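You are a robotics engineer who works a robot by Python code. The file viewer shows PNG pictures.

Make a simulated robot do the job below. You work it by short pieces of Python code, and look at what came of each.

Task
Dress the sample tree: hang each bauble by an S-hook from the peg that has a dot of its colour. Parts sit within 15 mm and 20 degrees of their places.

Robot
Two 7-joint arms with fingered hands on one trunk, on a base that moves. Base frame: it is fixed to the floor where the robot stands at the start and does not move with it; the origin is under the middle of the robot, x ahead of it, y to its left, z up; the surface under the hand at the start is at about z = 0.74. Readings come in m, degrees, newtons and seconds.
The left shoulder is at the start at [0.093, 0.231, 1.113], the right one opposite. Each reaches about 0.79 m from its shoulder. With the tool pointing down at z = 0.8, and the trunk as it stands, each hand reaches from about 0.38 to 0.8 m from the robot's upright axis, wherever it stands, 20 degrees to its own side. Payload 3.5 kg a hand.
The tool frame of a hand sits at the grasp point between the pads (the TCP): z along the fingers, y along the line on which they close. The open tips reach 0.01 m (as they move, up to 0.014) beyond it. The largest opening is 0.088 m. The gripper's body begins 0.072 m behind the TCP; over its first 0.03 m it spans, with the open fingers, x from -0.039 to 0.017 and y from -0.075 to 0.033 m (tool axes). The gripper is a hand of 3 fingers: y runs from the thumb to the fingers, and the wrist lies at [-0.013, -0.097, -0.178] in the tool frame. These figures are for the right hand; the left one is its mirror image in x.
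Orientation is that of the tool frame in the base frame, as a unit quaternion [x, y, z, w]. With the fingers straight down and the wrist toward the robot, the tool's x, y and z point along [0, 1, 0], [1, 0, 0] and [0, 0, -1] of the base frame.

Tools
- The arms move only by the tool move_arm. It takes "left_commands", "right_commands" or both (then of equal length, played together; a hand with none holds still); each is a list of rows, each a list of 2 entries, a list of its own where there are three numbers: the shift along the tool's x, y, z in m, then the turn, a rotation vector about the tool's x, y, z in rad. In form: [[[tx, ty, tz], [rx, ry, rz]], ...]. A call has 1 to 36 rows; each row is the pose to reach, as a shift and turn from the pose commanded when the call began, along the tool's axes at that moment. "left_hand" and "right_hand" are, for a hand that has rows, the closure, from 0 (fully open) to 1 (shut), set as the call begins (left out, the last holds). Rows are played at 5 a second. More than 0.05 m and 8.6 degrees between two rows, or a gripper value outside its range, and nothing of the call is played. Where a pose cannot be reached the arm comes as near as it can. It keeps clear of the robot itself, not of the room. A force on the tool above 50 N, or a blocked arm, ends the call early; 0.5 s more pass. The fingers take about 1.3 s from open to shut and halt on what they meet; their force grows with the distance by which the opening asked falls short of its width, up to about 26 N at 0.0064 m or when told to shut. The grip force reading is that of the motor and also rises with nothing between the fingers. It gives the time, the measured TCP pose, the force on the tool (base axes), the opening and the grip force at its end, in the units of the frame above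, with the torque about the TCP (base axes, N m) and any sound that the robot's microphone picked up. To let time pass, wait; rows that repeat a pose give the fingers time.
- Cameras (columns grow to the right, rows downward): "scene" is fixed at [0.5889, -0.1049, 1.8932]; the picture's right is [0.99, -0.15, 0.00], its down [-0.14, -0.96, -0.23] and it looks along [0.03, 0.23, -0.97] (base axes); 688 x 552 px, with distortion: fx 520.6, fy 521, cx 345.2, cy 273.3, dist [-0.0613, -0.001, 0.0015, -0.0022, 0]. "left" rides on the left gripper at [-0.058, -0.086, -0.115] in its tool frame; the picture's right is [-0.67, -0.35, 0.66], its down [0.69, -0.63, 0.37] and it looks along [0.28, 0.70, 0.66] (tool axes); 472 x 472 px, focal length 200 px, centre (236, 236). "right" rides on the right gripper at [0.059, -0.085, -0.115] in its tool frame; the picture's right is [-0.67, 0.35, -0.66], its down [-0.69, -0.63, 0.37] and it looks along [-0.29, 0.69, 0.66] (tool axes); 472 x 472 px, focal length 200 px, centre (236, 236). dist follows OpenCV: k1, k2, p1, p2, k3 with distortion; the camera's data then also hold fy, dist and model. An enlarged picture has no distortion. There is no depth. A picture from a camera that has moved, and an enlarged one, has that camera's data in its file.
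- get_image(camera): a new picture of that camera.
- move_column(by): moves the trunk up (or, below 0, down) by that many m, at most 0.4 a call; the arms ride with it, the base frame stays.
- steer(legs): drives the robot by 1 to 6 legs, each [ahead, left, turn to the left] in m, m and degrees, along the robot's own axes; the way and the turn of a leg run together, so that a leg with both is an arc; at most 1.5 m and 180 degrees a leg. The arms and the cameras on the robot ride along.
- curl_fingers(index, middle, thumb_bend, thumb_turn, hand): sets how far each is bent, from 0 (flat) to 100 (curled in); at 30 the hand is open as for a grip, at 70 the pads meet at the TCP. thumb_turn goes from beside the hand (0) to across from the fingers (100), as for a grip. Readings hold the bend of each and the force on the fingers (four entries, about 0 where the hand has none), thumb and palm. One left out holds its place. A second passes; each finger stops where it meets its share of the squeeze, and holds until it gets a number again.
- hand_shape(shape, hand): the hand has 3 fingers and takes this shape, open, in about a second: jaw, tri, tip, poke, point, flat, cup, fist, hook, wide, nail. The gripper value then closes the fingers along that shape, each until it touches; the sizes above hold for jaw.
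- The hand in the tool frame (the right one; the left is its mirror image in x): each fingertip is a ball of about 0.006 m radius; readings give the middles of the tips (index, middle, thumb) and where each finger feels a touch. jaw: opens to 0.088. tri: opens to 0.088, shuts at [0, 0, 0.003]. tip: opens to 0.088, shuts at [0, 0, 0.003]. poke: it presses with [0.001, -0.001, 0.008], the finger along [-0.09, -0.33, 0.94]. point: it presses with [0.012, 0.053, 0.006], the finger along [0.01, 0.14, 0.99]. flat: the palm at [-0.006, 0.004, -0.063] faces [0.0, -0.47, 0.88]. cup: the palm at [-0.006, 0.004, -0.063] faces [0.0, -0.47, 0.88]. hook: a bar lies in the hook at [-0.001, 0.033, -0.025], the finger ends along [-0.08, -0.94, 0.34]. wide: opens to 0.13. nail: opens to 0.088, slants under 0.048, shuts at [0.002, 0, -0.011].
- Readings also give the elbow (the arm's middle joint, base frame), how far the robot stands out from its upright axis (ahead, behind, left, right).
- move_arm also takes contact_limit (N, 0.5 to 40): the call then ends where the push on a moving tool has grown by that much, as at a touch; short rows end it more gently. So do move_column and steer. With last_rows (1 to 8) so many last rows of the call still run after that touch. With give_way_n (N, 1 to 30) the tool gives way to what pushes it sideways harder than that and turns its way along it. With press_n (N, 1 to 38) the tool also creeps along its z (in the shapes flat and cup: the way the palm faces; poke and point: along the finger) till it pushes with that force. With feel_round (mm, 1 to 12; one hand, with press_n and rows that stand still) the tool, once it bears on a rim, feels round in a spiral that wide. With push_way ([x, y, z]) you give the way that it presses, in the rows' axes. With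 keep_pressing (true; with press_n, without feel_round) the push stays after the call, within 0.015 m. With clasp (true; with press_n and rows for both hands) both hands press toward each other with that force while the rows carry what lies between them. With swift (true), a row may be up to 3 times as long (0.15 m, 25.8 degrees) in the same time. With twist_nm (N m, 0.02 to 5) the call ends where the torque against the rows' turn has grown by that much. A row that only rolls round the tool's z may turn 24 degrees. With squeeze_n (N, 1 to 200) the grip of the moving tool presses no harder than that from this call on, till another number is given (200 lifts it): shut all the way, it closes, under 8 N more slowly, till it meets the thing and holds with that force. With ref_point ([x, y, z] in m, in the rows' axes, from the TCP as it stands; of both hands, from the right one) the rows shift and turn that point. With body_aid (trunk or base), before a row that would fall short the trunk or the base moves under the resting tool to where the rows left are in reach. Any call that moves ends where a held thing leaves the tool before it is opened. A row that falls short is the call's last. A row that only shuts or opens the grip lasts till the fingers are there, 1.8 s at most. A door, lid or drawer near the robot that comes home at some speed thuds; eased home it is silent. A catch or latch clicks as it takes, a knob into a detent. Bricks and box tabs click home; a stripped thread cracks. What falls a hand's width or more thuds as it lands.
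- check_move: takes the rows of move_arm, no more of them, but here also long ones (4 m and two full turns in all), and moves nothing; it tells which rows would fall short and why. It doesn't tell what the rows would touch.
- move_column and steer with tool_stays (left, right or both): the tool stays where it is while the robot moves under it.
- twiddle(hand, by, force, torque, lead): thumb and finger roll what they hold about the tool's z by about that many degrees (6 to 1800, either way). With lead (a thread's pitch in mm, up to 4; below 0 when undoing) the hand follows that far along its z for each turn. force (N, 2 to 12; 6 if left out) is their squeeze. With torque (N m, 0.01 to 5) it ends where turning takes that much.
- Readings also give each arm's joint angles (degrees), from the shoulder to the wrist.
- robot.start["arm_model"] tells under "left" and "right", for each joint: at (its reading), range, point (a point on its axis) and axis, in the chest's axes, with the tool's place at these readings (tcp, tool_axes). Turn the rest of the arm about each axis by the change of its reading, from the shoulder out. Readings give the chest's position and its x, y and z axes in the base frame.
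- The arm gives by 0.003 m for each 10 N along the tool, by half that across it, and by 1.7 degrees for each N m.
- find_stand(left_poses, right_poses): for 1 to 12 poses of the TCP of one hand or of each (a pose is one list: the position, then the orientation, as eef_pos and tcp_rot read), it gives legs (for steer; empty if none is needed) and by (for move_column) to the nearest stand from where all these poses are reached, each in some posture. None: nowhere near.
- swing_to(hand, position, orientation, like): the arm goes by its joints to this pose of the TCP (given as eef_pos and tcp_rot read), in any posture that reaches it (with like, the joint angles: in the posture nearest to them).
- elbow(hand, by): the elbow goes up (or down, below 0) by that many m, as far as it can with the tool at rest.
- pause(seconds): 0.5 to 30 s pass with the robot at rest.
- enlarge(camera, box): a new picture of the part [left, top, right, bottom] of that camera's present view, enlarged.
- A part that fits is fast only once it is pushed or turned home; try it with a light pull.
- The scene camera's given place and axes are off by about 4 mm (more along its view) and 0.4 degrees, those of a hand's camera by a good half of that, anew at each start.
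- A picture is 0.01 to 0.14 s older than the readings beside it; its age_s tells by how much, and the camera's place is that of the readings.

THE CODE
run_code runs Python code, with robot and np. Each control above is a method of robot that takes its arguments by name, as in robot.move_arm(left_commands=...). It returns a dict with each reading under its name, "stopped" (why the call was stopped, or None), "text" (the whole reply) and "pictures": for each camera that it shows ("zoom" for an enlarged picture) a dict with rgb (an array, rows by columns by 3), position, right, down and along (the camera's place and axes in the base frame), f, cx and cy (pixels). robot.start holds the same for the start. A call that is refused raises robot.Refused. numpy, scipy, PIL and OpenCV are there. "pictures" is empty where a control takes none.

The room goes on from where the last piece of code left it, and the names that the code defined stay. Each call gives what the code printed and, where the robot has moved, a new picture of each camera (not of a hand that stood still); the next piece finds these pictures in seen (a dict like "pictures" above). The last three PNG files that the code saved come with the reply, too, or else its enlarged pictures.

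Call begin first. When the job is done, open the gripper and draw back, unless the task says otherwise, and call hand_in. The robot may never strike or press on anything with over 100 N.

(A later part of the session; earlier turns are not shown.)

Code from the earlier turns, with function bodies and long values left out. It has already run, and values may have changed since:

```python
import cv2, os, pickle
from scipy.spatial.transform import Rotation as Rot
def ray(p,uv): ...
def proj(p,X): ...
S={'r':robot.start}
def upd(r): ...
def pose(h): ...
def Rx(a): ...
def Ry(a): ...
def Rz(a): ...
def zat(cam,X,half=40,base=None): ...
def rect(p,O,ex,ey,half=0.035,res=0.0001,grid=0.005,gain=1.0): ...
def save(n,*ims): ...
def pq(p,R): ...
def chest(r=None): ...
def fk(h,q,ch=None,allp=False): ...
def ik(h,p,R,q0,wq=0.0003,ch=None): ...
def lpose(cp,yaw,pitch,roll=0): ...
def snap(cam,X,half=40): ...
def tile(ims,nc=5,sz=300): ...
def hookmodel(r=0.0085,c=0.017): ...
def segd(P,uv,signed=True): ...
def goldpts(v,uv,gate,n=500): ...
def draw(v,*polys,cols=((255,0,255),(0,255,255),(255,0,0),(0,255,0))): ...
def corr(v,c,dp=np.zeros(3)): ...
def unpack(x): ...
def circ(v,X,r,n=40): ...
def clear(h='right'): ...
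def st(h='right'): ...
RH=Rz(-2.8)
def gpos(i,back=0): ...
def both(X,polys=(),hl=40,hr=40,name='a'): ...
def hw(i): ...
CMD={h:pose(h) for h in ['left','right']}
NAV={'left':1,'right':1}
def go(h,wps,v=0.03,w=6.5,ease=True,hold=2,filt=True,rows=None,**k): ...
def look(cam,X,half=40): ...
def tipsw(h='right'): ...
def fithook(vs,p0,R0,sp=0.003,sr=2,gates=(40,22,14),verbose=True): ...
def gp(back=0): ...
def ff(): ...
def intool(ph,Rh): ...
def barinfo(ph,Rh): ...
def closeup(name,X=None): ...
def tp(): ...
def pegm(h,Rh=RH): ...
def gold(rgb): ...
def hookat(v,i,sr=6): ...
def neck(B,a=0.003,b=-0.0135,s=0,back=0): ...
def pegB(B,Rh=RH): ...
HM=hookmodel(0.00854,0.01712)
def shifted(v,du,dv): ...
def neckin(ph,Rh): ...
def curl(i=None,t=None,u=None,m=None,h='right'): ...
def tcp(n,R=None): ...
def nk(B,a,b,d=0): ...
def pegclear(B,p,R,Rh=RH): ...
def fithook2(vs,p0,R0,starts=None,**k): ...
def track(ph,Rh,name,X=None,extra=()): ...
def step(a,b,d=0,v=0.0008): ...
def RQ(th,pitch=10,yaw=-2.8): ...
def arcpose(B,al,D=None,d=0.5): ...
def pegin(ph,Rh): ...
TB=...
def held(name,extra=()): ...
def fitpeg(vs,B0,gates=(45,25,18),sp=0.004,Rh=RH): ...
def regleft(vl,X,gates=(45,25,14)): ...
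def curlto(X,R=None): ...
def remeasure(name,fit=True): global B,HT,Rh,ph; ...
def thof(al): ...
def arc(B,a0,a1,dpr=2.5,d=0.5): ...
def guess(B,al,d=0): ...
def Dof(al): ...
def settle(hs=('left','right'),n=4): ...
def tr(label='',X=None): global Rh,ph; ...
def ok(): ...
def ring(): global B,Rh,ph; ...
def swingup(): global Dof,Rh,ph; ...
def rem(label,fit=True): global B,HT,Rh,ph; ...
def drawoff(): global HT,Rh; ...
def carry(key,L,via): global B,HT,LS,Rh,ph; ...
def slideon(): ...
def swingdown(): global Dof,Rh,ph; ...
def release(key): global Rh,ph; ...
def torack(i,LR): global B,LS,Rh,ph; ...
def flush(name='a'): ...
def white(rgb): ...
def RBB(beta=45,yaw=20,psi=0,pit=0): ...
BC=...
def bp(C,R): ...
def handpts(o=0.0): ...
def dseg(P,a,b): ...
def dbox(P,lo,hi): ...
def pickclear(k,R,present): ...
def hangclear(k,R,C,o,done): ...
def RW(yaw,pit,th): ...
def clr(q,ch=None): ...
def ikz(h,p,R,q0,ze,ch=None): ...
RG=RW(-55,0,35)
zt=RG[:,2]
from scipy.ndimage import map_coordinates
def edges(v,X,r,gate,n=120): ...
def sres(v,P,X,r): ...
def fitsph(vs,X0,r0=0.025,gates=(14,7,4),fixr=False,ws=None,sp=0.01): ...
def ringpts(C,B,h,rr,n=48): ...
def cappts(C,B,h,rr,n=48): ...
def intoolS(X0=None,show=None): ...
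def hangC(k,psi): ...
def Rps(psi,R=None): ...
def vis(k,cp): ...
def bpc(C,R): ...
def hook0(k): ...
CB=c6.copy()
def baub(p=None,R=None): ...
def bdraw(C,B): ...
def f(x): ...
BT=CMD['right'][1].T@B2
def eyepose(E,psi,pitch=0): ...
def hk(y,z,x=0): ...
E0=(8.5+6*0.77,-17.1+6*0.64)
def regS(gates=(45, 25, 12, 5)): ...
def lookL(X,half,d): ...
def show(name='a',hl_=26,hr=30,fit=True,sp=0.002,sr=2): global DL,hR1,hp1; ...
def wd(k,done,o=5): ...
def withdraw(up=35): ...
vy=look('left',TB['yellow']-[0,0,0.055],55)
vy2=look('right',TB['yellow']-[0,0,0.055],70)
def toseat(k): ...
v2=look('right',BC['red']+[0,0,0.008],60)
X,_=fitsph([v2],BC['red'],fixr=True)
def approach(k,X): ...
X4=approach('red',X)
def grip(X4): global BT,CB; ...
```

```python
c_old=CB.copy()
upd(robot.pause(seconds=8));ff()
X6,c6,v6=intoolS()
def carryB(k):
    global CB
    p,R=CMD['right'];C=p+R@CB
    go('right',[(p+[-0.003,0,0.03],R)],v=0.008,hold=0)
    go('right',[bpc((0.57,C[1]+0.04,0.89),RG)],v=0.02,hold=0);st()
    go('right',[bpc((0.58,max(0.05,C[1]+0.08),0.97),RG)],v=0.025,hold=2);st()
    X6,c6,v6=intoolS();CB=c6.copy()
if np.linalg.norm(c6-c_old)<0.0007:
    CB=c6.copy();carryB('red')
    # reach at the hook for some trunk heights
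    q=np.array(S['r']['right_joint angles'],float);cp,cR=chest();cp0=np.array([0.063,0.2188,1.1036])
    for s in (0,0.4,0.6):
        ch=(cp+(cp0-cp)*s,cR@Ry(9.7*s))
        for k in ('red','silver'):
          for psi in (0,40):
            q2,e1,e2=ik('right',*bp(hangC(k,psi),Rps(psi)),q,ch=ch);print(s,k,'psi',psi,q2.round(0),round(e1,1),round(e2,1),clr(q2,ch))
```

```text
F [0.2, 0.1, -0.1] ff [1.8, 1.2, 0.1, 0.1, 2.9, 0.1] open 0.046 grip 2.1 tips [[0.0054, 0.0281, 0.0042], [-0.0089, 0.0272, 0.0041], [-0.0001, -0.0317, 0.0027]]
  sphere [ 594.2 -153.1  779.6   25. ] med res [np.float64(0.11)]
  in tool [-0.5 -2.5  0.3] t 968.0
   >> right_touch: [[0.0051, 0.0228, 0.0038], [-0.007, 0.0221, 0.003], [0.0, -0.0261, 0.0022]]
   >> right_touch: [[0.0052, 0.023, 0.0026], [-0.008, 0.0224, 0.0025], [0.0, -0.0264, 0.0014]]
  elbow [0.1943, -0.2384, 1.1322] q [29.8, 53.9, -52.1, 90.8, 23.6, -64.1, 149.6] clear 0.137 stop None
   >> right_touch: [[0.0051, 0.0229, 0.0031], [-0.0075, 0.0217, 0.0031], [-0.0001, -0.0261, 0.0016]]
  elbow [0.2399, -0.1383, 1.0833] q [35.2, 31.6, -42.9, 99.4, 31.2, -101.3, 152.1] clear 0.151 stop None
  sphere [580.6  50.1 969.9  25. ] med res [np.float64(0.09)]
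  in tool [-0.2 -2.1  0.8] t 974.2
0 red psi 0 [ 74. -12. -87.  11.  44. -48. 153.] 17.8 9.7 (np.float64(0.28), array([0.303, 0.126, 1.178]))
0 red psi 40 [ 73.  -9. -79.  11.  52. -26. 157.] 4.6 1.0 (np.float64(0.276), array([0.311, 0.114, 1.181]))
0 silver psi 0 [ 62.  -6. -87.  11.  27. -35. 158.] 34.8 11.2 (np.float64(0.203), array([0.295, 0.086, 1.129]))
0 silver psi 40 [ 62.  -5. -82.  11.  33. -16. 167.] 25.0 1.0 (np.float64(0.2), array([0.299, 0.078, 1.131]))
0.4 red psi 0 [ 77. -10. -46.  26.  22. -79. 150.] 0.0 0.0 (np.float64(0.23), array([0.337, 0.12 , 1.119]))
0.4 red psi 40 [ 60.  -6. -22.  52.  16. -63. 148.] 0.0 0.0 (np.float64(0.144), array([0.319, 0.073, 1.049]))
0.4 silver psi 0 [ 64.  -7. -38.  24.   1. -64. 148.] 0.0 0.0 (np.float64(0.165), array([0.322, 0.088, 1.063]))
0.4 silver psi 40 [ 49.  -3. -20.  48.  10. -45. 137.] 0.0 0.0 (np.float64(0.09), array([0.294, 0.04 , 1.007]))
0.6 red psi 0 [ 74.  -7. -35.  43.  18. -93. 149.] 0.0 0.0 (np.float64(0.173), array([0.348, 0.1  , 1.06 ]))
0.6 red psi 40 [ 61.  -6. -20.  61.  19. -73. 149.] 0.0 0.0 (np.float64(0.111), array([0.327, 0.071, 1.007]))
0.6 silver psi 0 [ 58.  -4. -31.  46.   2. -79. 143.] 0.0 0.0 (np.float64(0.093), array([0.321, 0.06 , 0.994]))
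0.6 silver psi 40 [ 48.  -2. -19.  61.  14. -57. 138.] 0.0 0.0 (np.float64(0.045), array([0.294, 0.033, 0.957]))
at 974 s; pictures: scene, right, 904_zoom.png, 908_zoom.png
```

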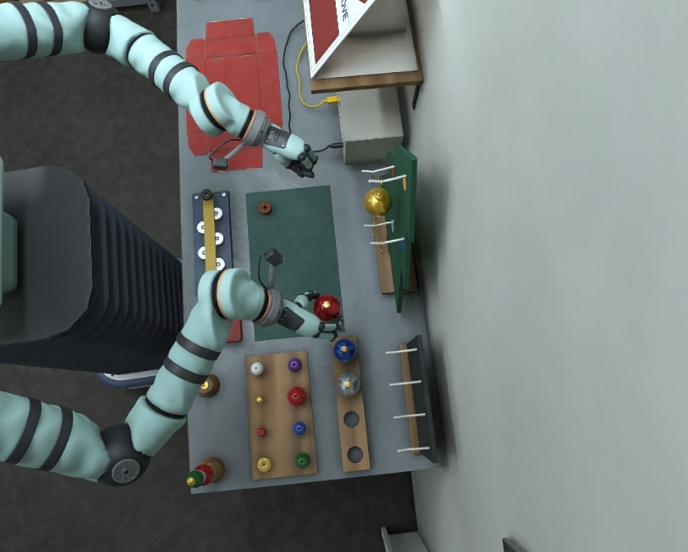

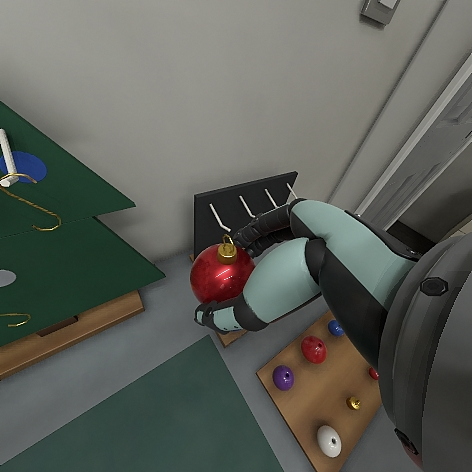

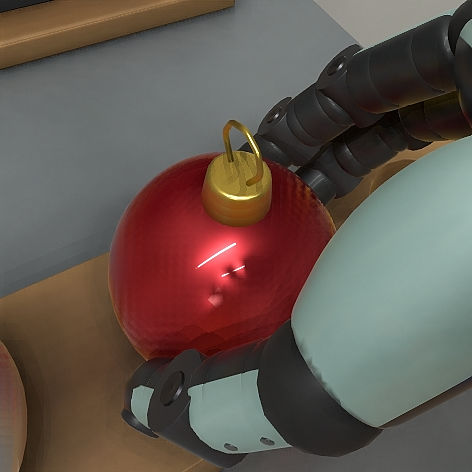

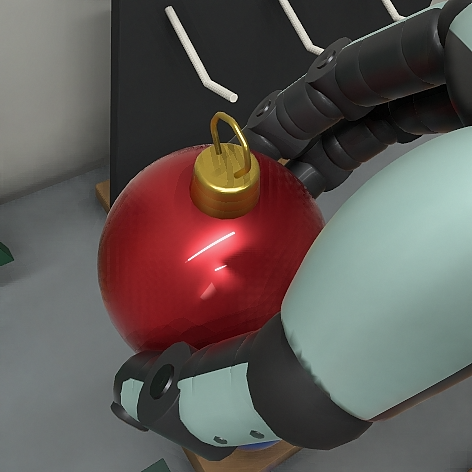

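```python
def col(by):
    r=upd(robot.move_column(by=by));print(r['stopped'],r['chest position'],r['trunk travel left (down, up)'])
    for h in CMD: CMD[h]=pose(h);NAV[h]=1;print(h,CMD[h][0])
    st()
go('left',[lpose([0.44,0.41,1.03],-26,28)],v=0.02,w=5)
go('right',[bpc((0.59,0.17,1.02),RG)],v=0.02,hold=1);st()
col(-0.09)
k='red'
go('right',[bpc(TB[k]+[-0.094,-0.03,-0.087],RG)],v=0.015,hold=2);st()
hp,hR=hook0(k);hp=hp+[0.002,-0.002,-0.002]
h1=look('right',hp,45)
print(S['r']['left_elbow'],S['r']['left_joint angles'],CMD['left'][0])
```

```text
>> right_touch: [[0.0049, 0.0226, 0.0032], [-0.0066, 0.0229, 0.0036], [-0.0001, -0.0265, 0.0014]]
   >> right_touch: [[0.0053, 0.0233, 0.0033], [-0.0071, 0.022, 0.0032], [0.0001, -0.0264, 0.0024]]
  elbow [0.2745, -0.0307, 1.079] q [43.1, 11.0, -39.6, 90.9, 28.9, -116.2, 153.9] clear 0.141 stop None
None [0.031, 0.2199, 1.1952] [-0.272, 0.183]
left [0.582  0.4043 0.88  ]
right [0.5912 0.1681 0.9316]
  elbow [0.2836, -0.0272, 0.9718] q [43.9, 10.8, -37.8, 96.5, 29.3, -121.7, 154.8] clear 0.034 stop None
   >> right_touch: [[0.006, 0.0229, 0.0028], [-0.0068, 0.0224, 0.0034], [0.0002, -0.0256, 0.0018]]
  elbow [0.3025, 0.0358, 0.9989] q [52.4, 0.5, -41.7, 79.0, 24.6, -116.9, 158.6] clear 0.082 stop None
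[0.1994, 0.6575, 1.0011] [26.2, 47.0, -34.0, 102.8, 33.7, -34.8, 37.3] [0.582  0.4043 0.88  ]
at 983 s; pictures: scene, right, left, 914_zoom.png
```

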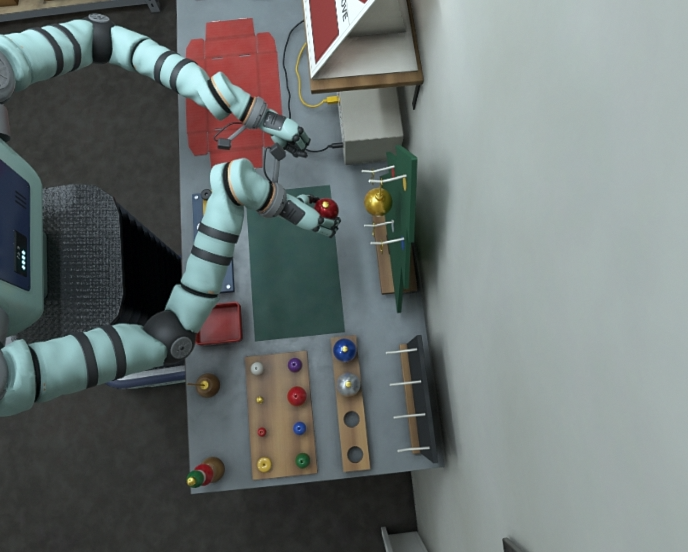

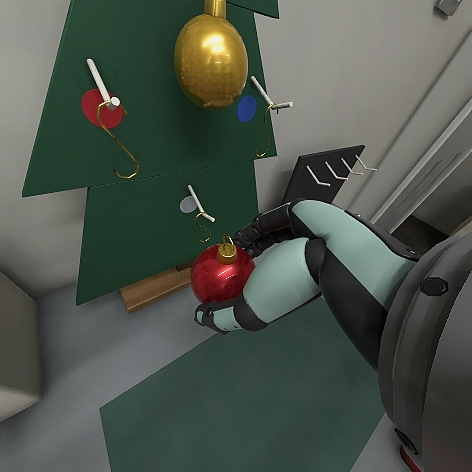

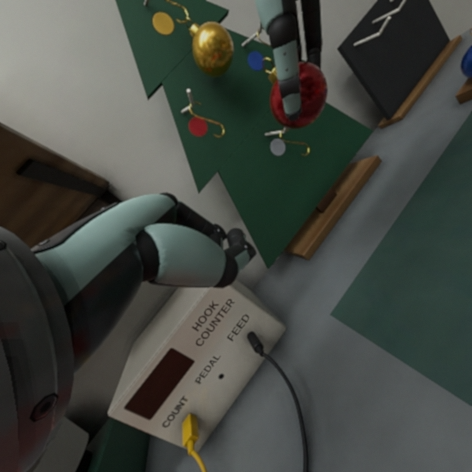

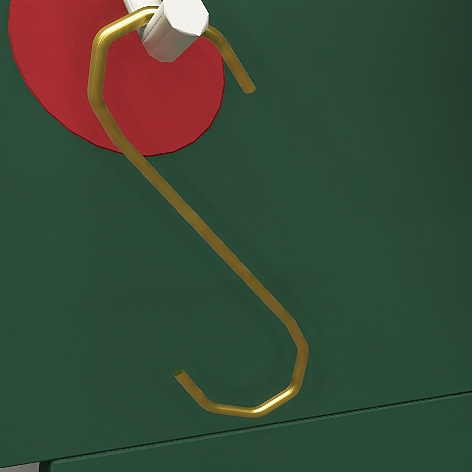

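```python
def fiteye(name='b'):
    # bauble orientation from gold cap+ring pixels in both hand views
    global BT,CB
    X6,c6,v6=intoolS();CB=c6.copy();C,B=baub()
    er=look('right',C+B@[0,0,0.033],22);d=regS();el=lookL(C+B@[0,0,0.03],25,d)
    save(name,draw(er,*bdraw(C,B)),draw(el,circ(el,C,0.025),*bdraw(C,B)),er['rgb'],el['rgb']);return er,el
go('right',[bpc(TB[k]+[-0.064,0.030,-0.069],Rps(40))],v=0.012,w=4);st()
h2=look('right',hp,50)
go('left',[lpose(TB[k]+[-0.246,0.106,-0.088],-26,28)],v=0.02,w=5);print(S['r']['left_elbow'],S['r']['left_joint angles'])
hp1,hR1,sc=fithook2([h1,h2],hp,hR);print(hp1*1000,np.degrees(Rot.from_matrix(RH.T@hR1).as_rotvec()),sc)
W=HM@hR1.T+hp1
save('a',*[draw(v,W) for v in (h1,h2)])
er,el=fiteye()
```

```text
>> right_touch: [[0.0052, 0.0233, 0.0022], [-0.007, 0.0219, 0.0027], [-0.0001, -0.0269, 0.0023]]
  elbow [0.3047, 0.0207, 0.994] q [51.1, 2.9, -37.3, 78.2, 25.3, -80.9, 165.1] clear 0.071 stop None
   >> right_touch: [[0.0057, 0.0238, 0.0034], [-0.0069, 0.0224, 0.002], [0.0002, -0.0258, 0.0017]]
[0.2115, 0.6323, 0.9875] [28.2, 41.6, -34.9, 98.0, 30.8, -35.0, 37.0]
[698.7684 279.5447 990.9372] [-0.3463 -2.0904  4.1497] 5.185578134305752
  sphere [635.3 310.4 945.1  25. ] med res [np.float64(0.11)]
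  in tool [-0.2 -1.7  1.2] t 988.2
  sphere [635.5 308.  948.   25. ] med res [np.float64(0.24)]
at 988 s; pictures: scene, right, left, a.png, b.png
```

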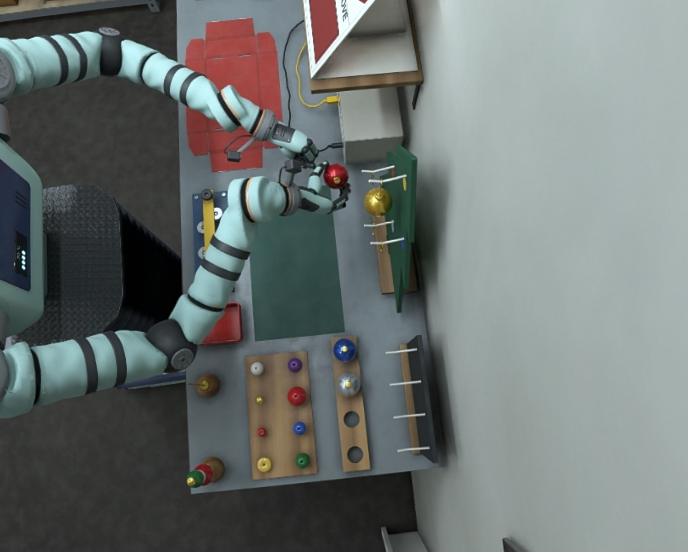

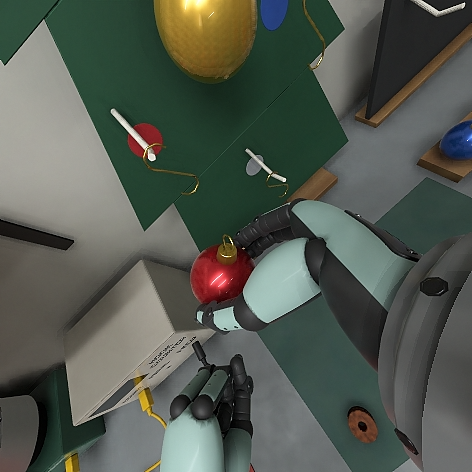

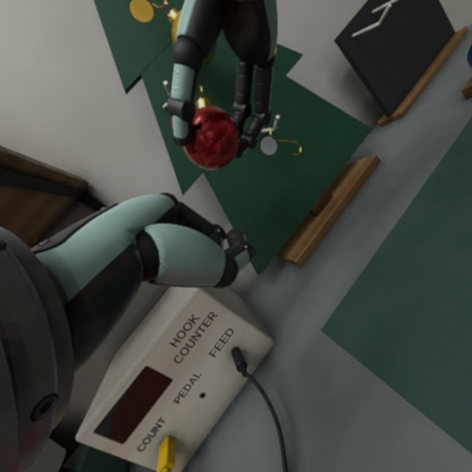

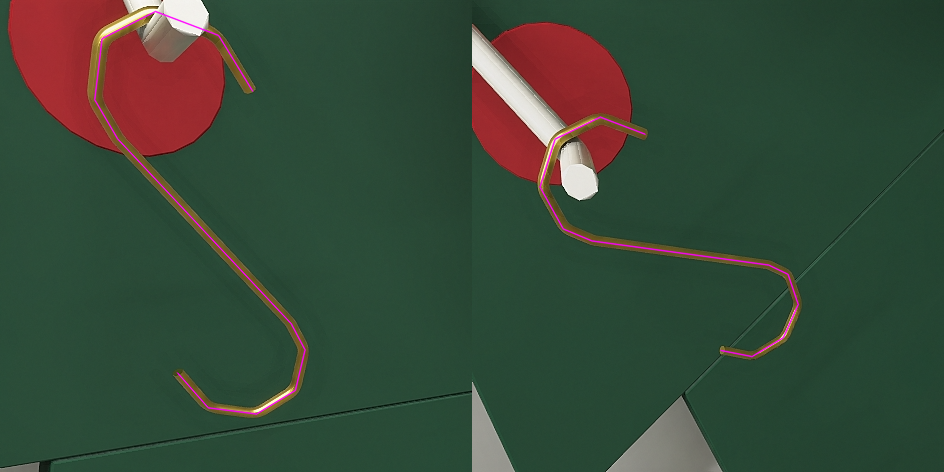

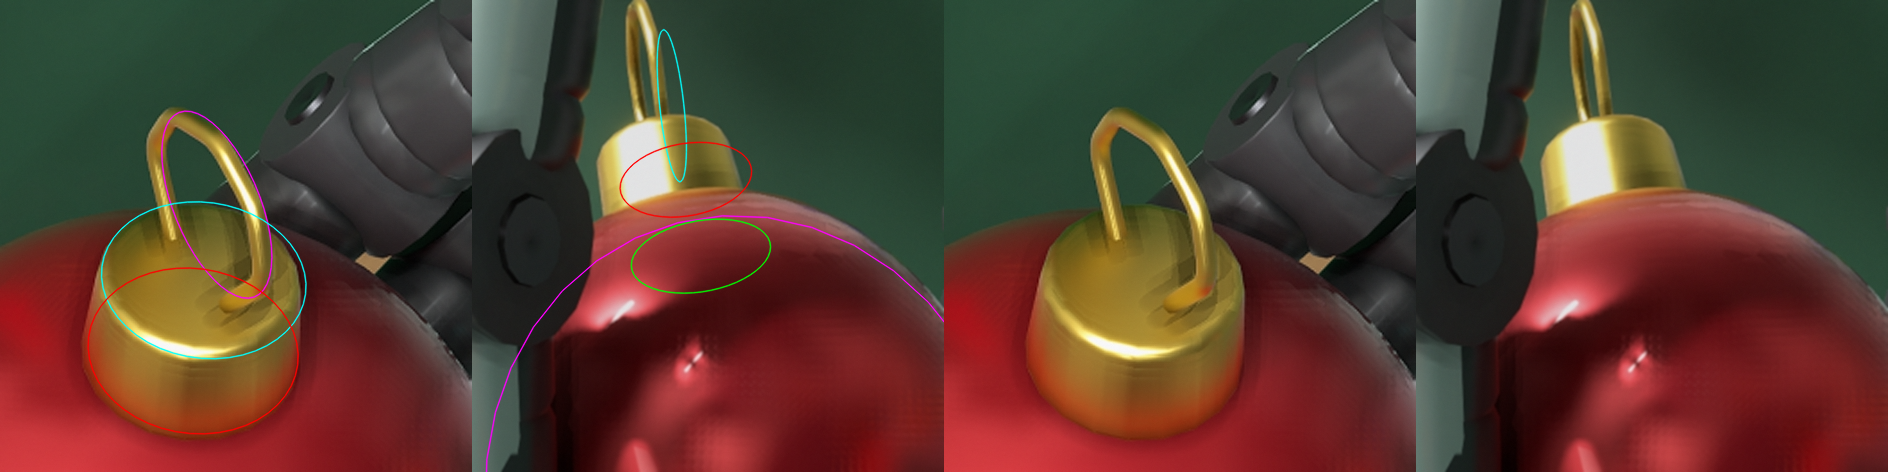

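```python
def coarse(v,X,rng=0.007):
    im=cv2.GaussianBlur(np.sqrt(v['rgb'].astype(np.float32)+4),(0,0),1.5)
    uv=proj(v,circ(v,X,0.025,121))[:-1];c=proj(v,X)[0];d=(uv-c);sc=np.linalg.norm(d,axis=1).mean()/0.025;d/=np.linalg.norm(d,axis=1)[:,None]
    best=(-1,None)
    def val(P): return np.stack([map_coordinates(im[...,j],[P[:,1],P[:,0]],order=1,mode='nearest') for j in range(3)],1)
    g=np.arange(-rng*sc,rng*sc,2.0)
    for a in g:
        for b in g:
            P=uv+[a,b];s=np.minimum(np.linalg.norm(val(P+2*d)-val(P-2*d),axis=1),2.0).sum()
            if s>best[0]: best=(s,(a,b))
    o,dd=ray(v,c+best[1]);return o+dd*np.linalg.norm(X-o)
def regS():
    C,B=baub();v=look('left',C+B@[0,0,0.010],46)
    Xl,_=fitsph([v],coarse(v,C),fixr=True,gates=(6,4,3),sp=0.002);S['regv']=draw(v,circ(v,Xl,0.025));return C-Xl
er,el=fiteye();save('a',S['regv'])
```

```text
sphere [635.5 310.5 944.9  25. ] med res [np.float64(0.11)]
  in tool [-0.3 -1.6  1.4] t 988.2
  sphere [633.4 309.  949.2  25. ] med res [np.float64(0.13)]
at 988 s; pictures: b.png, a.png
```

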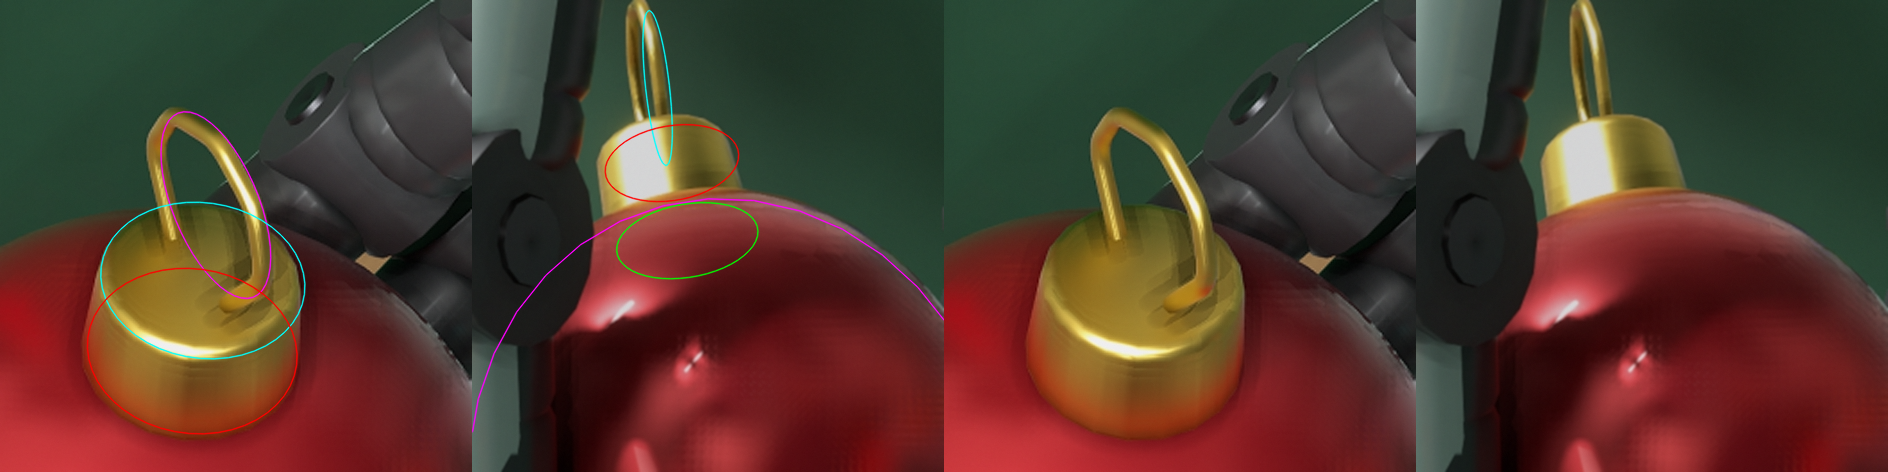

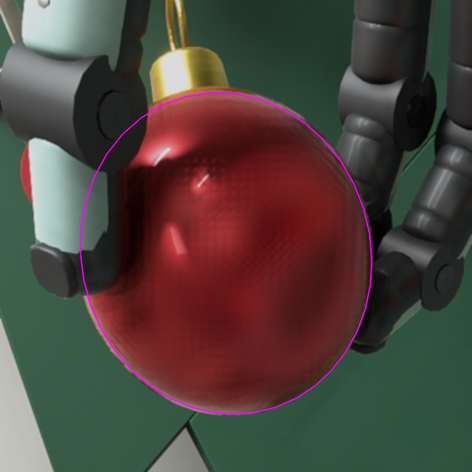

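```python
def regS():
    C,B=baub();v=look('left',C+B@[0,0,0.010],46)
    X=coarse(v,C);best=None;u=(C-v['position'])/np.linalg.norm(C-v['position'])
    import io,contextlib
    for dd in (-0.006,-0.003,0,0.003):
        with contextlib.redirect_stdout(io.StringIO()): Xl,_=fitsph([v],X+u*dd,fixr=True,gates=(8,5,4),sp=0.01)
        P=edges(v,Xl,0.025,5);sc=(np.abs(sres(v,P,Xl,0.025))<0.00015).sum()
        if best is None or sc>best[0]: best=(sc,Xl)
    Xl=best[1];S['regv']=draw(v,circ(v,Xl,0.025));return C-Xl
BT=BT@Rx(-0.9)@Ry(0.0)
er,el=fiteye('a')
go('right',[eyepose(hk(*E0,-20),40)],v=0.008,w=3,hold=3);st()
vr,vl=show('b')
```

```text
sphere [635.5 310.5 944.9  25. ] med res [np.float64(0.12)]
  in tool [-0.3 -1.6  1.4] t 988.2
   >> right_touch: [[0.0053, 0.0224, 0.0033], [-0.0076, 0.0221, 0.0027], [0.0004, -0.0258, 0.0026]]
  elbow [0.3274, 0.0377, 1.0275] q [58.9, 2.0, -37.2, 64.0, 25.1, -69.7, 162.6] clear 0.109 stop None
  sphere [679.2 317.3 949.8  25. ] med res [np.float64(0.13)]
  in tool [-0.2 -2.5  0.2] t 990.7
  fit d [ 2.  -0.2 -2.4] rot [-0.   2.2  1.8] n [400, 400, 400] rms 4.0
  DL [ 3.4  0.9 -4.4] hook [700.8 279.3 988.5] [-0.4  0.1  6. ] eye in hook frame [-20.9  15.5 -10.9]
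at 991 s; pictures: scene, right, a.png, b.png
```

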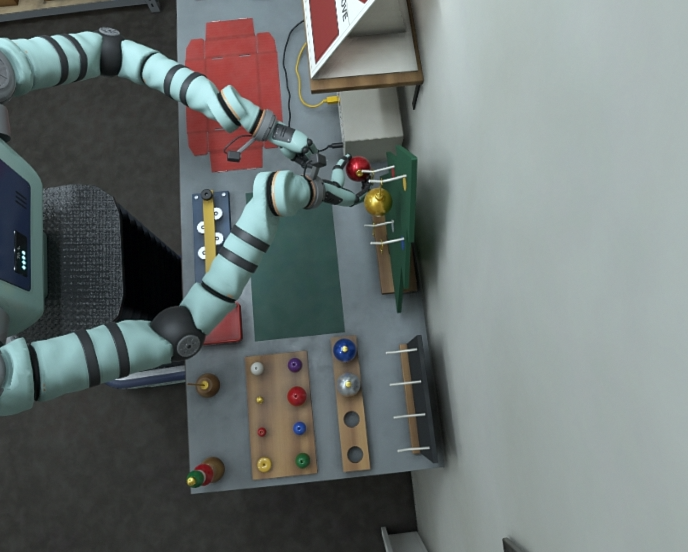

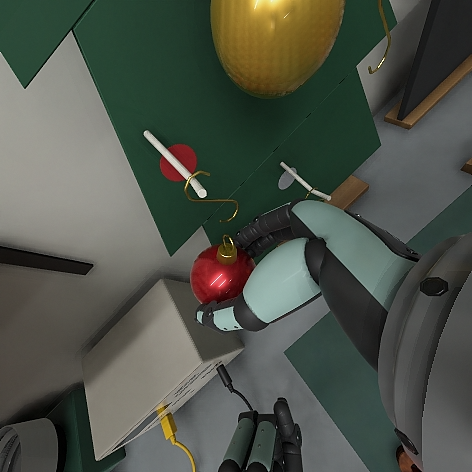

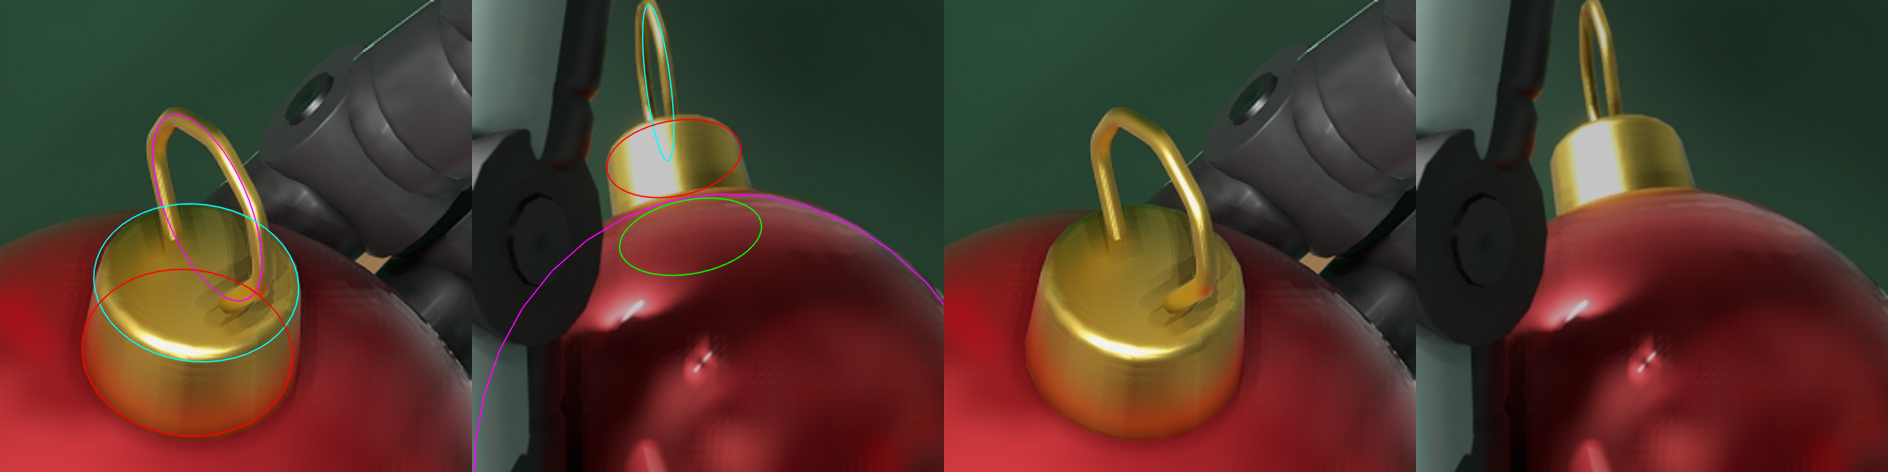

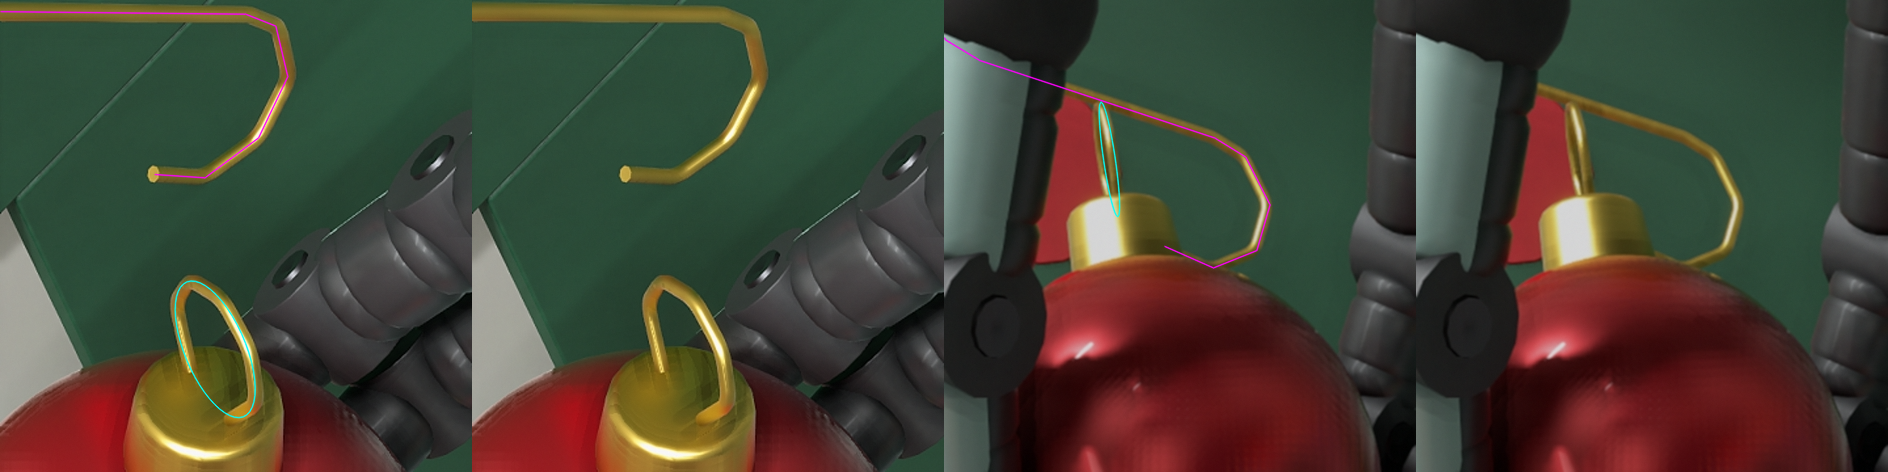

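```python
CB=np.array([-0.2,-2.2,0.6])/1000
go('right',[eyepose(hk(*E0,-8),40)],v=0.004,w=3,hold=3)
vr,vl=show('a')
go('right',[eyepose(hk(*E0,0),40)],v=0.003,w=3,hold=3);ff()
vr,vl=show('b')
```

```text
>> right_touch: [[0.0047, 0.0228, 0.003], [-0.0065, 0.0217, 0.0027], [0.0001, -0.0261, 0.0017]]
  sphere [692.9 316.6 946.7  25. ] med res [np.float64(0.12)]
  in tool [-0.1 -2.4  0.2] t 992.8
  fit d [-1.  -0.   0.4] rot [ 0.1 -0.7 -0.7] n [400, 400, 400] rms 4.1
  DL [ 2.5  0.7 -4. ] hook [699.8 279.3 989. ] [-0.3 -0.6  5.3] eye in hook frame [ -7.4  13.8 -13.7]
   >> right_touch: [[0.0054, 0.0229, 0.0032], [-0.007, 0.0217, 0.0028], [0.0009, -0.0252, 0.002]]
  F [0.7, -0.3, -0.3] ff [1.8, 1.0, 0.1, 0.0, 2.6, 0.0] open 0.0459 grip 3.0 tips [[0.005, 0.0266, 0.0043], [-0.0089, 0.0272, 0.0041], [-0.0001, -0.0317, 0.0027]]
  sphere [700.4 316.  947.1  25. ] med res [np.float64(0.11)]
  in tool [-0.1 -2.3  0.4] t 994.2
  fit d [-0.3  0.4  0.5] rot [ 0.1  0.1 -0.2] n [400, 400, 400] rms 4.3
  DL [ 2.1  1.2 -3.6] hook [699.5 279.7 989.5] [-0.2 -0.5  5. ] eye in hook frame [  0.2  12.4 -13.9]
at 994 s; pictures: scene, right, a.png, b.png
```

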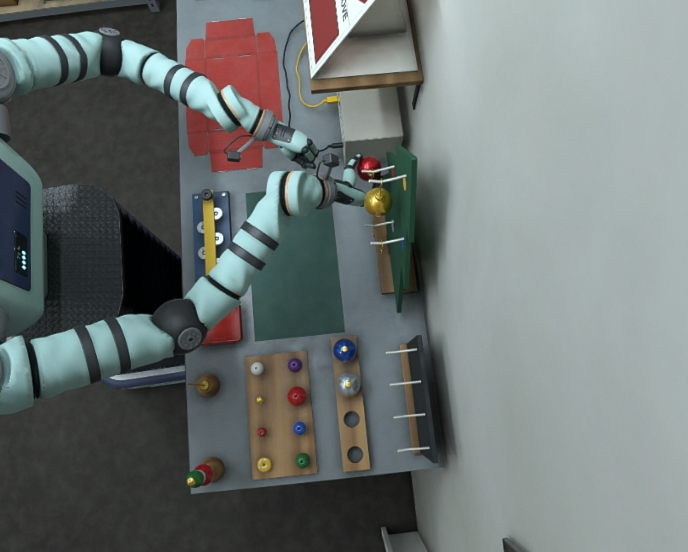

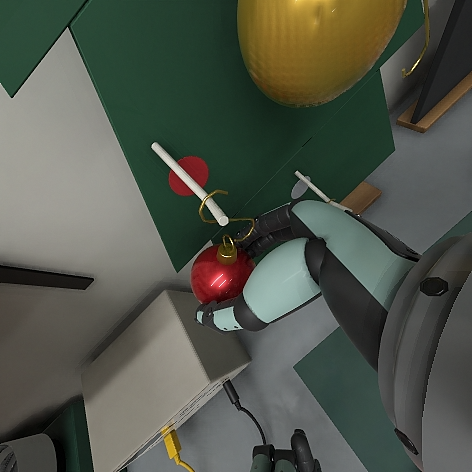

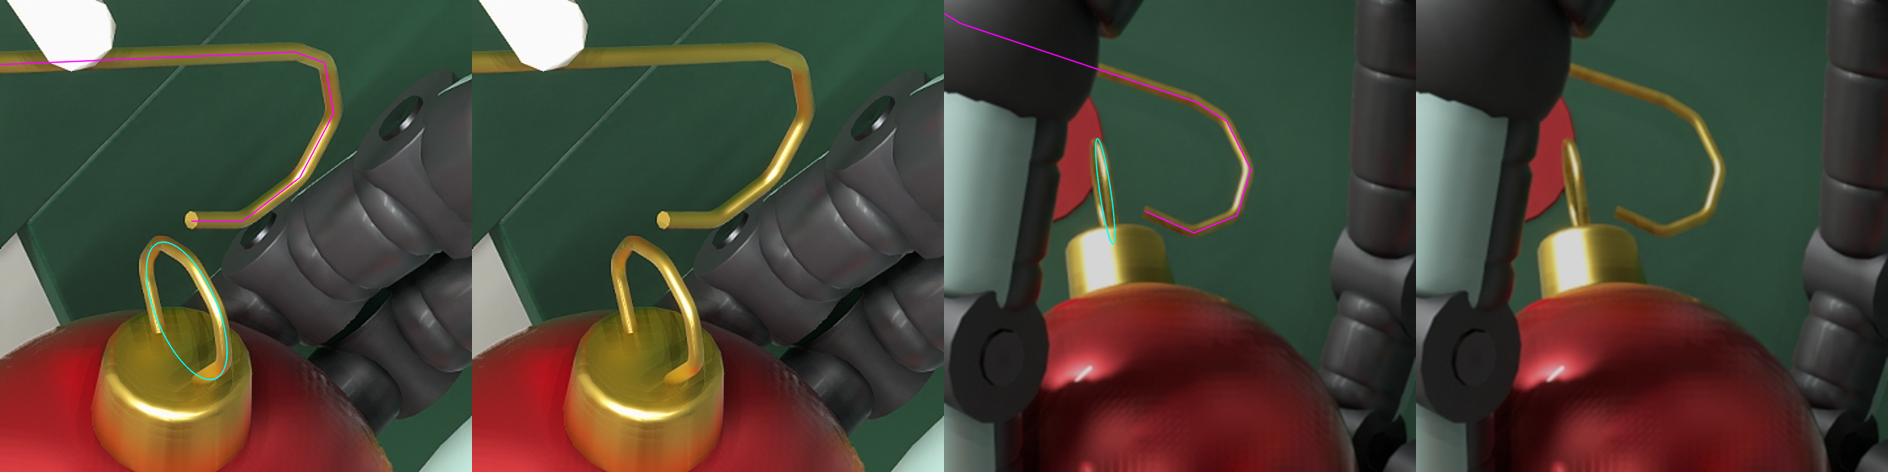

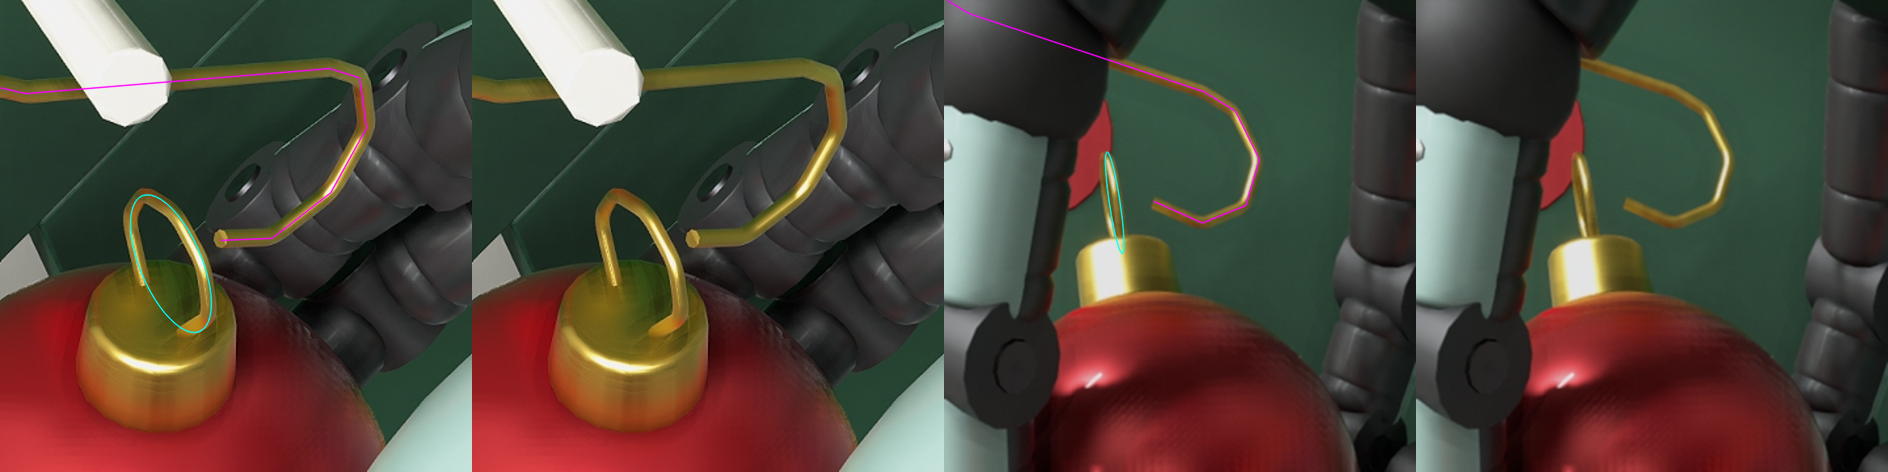

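```python
go('right',[eyepose(hk(9.1,-17.9),40),eyepose(hk(7.8,-21.5),37)],v=0.002,w=2,hold=3,ease=False);ff()
vr,vl=show('a')
```

```text
>> right_touch: [[0.0046, 0.0219, 0.0034], [-0.0076, 0.0222, 0.0031], [0.0002, -0.0266, 0.0021]]
  F [-0.2, 1.1, 0.9] ff [1.9, 0.6, 0.0, 0.0, 2.5, 0.0] open 0.0447 grip 2.8 tips [[0.0053, 0.0278, 0.0032], [-0.0092, 0.0275, 0.0036], [0.001, -0.0313, 0.0032]]
  sphere [700.8 310.1 937.7  25. ] med res [np.float64(0.15)]
  in tool [-0.2 -1.9  0.9] t 996.1
  fit d [-0.6 -0.4 -0.1] rot [-0.2 -0.3 -0.3] n [400, 400, 400] rms 4.6
  DL [ 0.7  0.9 -3.8] hook [698.9 279.3 989.4] [-0.4 -0.8  4.8] eye in hook frame [  0.5   8.4 -21.5]
at 996 s; pictures: scene, right, a.png
```

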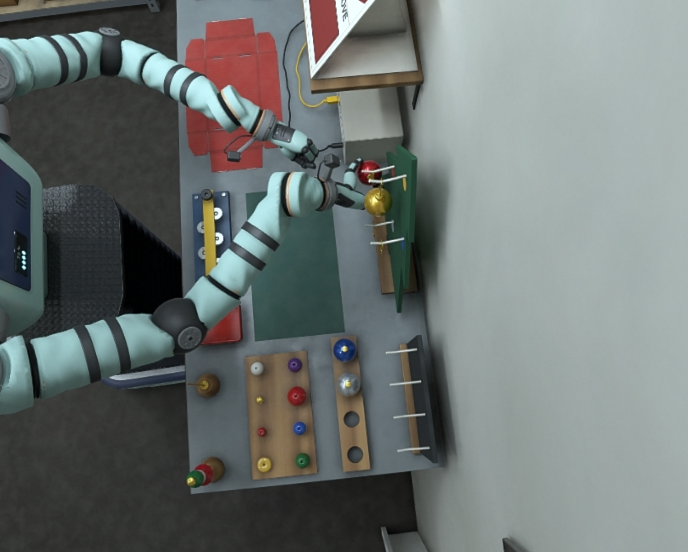

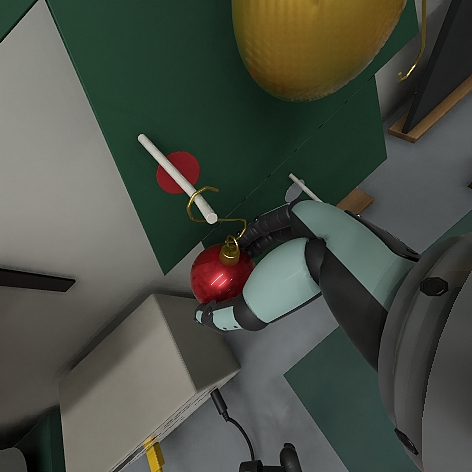

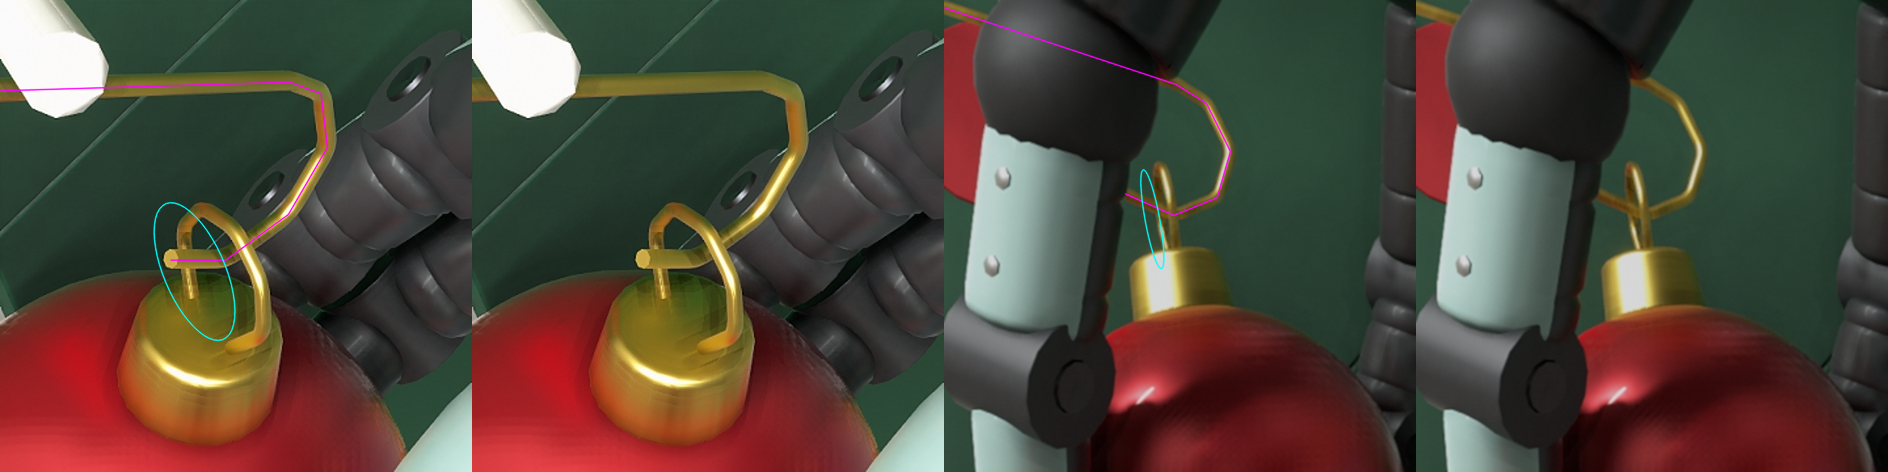

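```python
BT=BT@Rx(3.0)@Ry(-0.8)
go('right',[eyepose(hk(5.8,-24.7),30),eyepose(hk(3.2,-26.6),15)],v=0.003,w=2.5,hold=1,ease=False,contact_limit=3);ff()
vr,vl=show('b',fit=False)
go('right',[eyepose(hk(0.4,-28.2),0)],v=0.003,w=2.5,hold=3,ease=False,contact_limit=3);ff();st()
vr,vl=show('a',fit=False)
```

```text
>> right_touch: [[0.0049, 0.023, 0.0019], [-0.0076, 0.0223, 0.0035], [-0.0003, -0.0272, 0.0018]]
  F [0.3, 0.3, 0.2] ff [1.6, 1.1, 0.0, 0.0, 2.7, 0.2] open 0.0454 grip 3.0 tips [[0.0051, 0.0268, 0.0037], [-0.0083, 0.0263, 0.0028], [-0.0001, -0.0306, 0.003]]
  sphere [699.5 292.1 926.4  25. ] med res [np.float64(0.09)]
  in tool [-0.3 -2.3  0.7] t 998.9
  DL [ 2.3 -1.1 -3.4] hook [698.9 279.3 989.4] [-0.4 -0.8  4.8] eye in hook frame [ -0.    3.2 -26.6]
   >> right_touch: [[0.005, 0.0227, 0.003], [-0.0084, 0.0212, 0.0031], [0.0002, -0.0266, 0.0028]]
  F [0.8, -0.4, 0.6] ff [2.0, 0.9, 0.1, 0.0, 2.8, 0.0] open 0.0453 grip 2.7 tips [[0.0051, 0.0268, 0.0037], [-0.0083, 0.0263, 0.0028], [-0.0001, -0.0306, 0.003]]
  elbow [0.3498, 0.098, 1.1135] q [80.1, -3.6, -61.4, 34.1, 39.7, -85.1, 156.7] clear 0.217 stop None
  sphere [701.6 277.4 920.7  25. ] med res [np.float64(0.21)]
  in tool [-1.2  0.9  3.7] t 1001.8
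  DL [ 1.8  0.3 -4.1] hook [698.9 279.3 989.4] [-0.4 -0.8  4.8] eye in hook frame [ -0.    0.4 -28.1]
at 1002 s; pictures: scene, right, b.png, a.png
```

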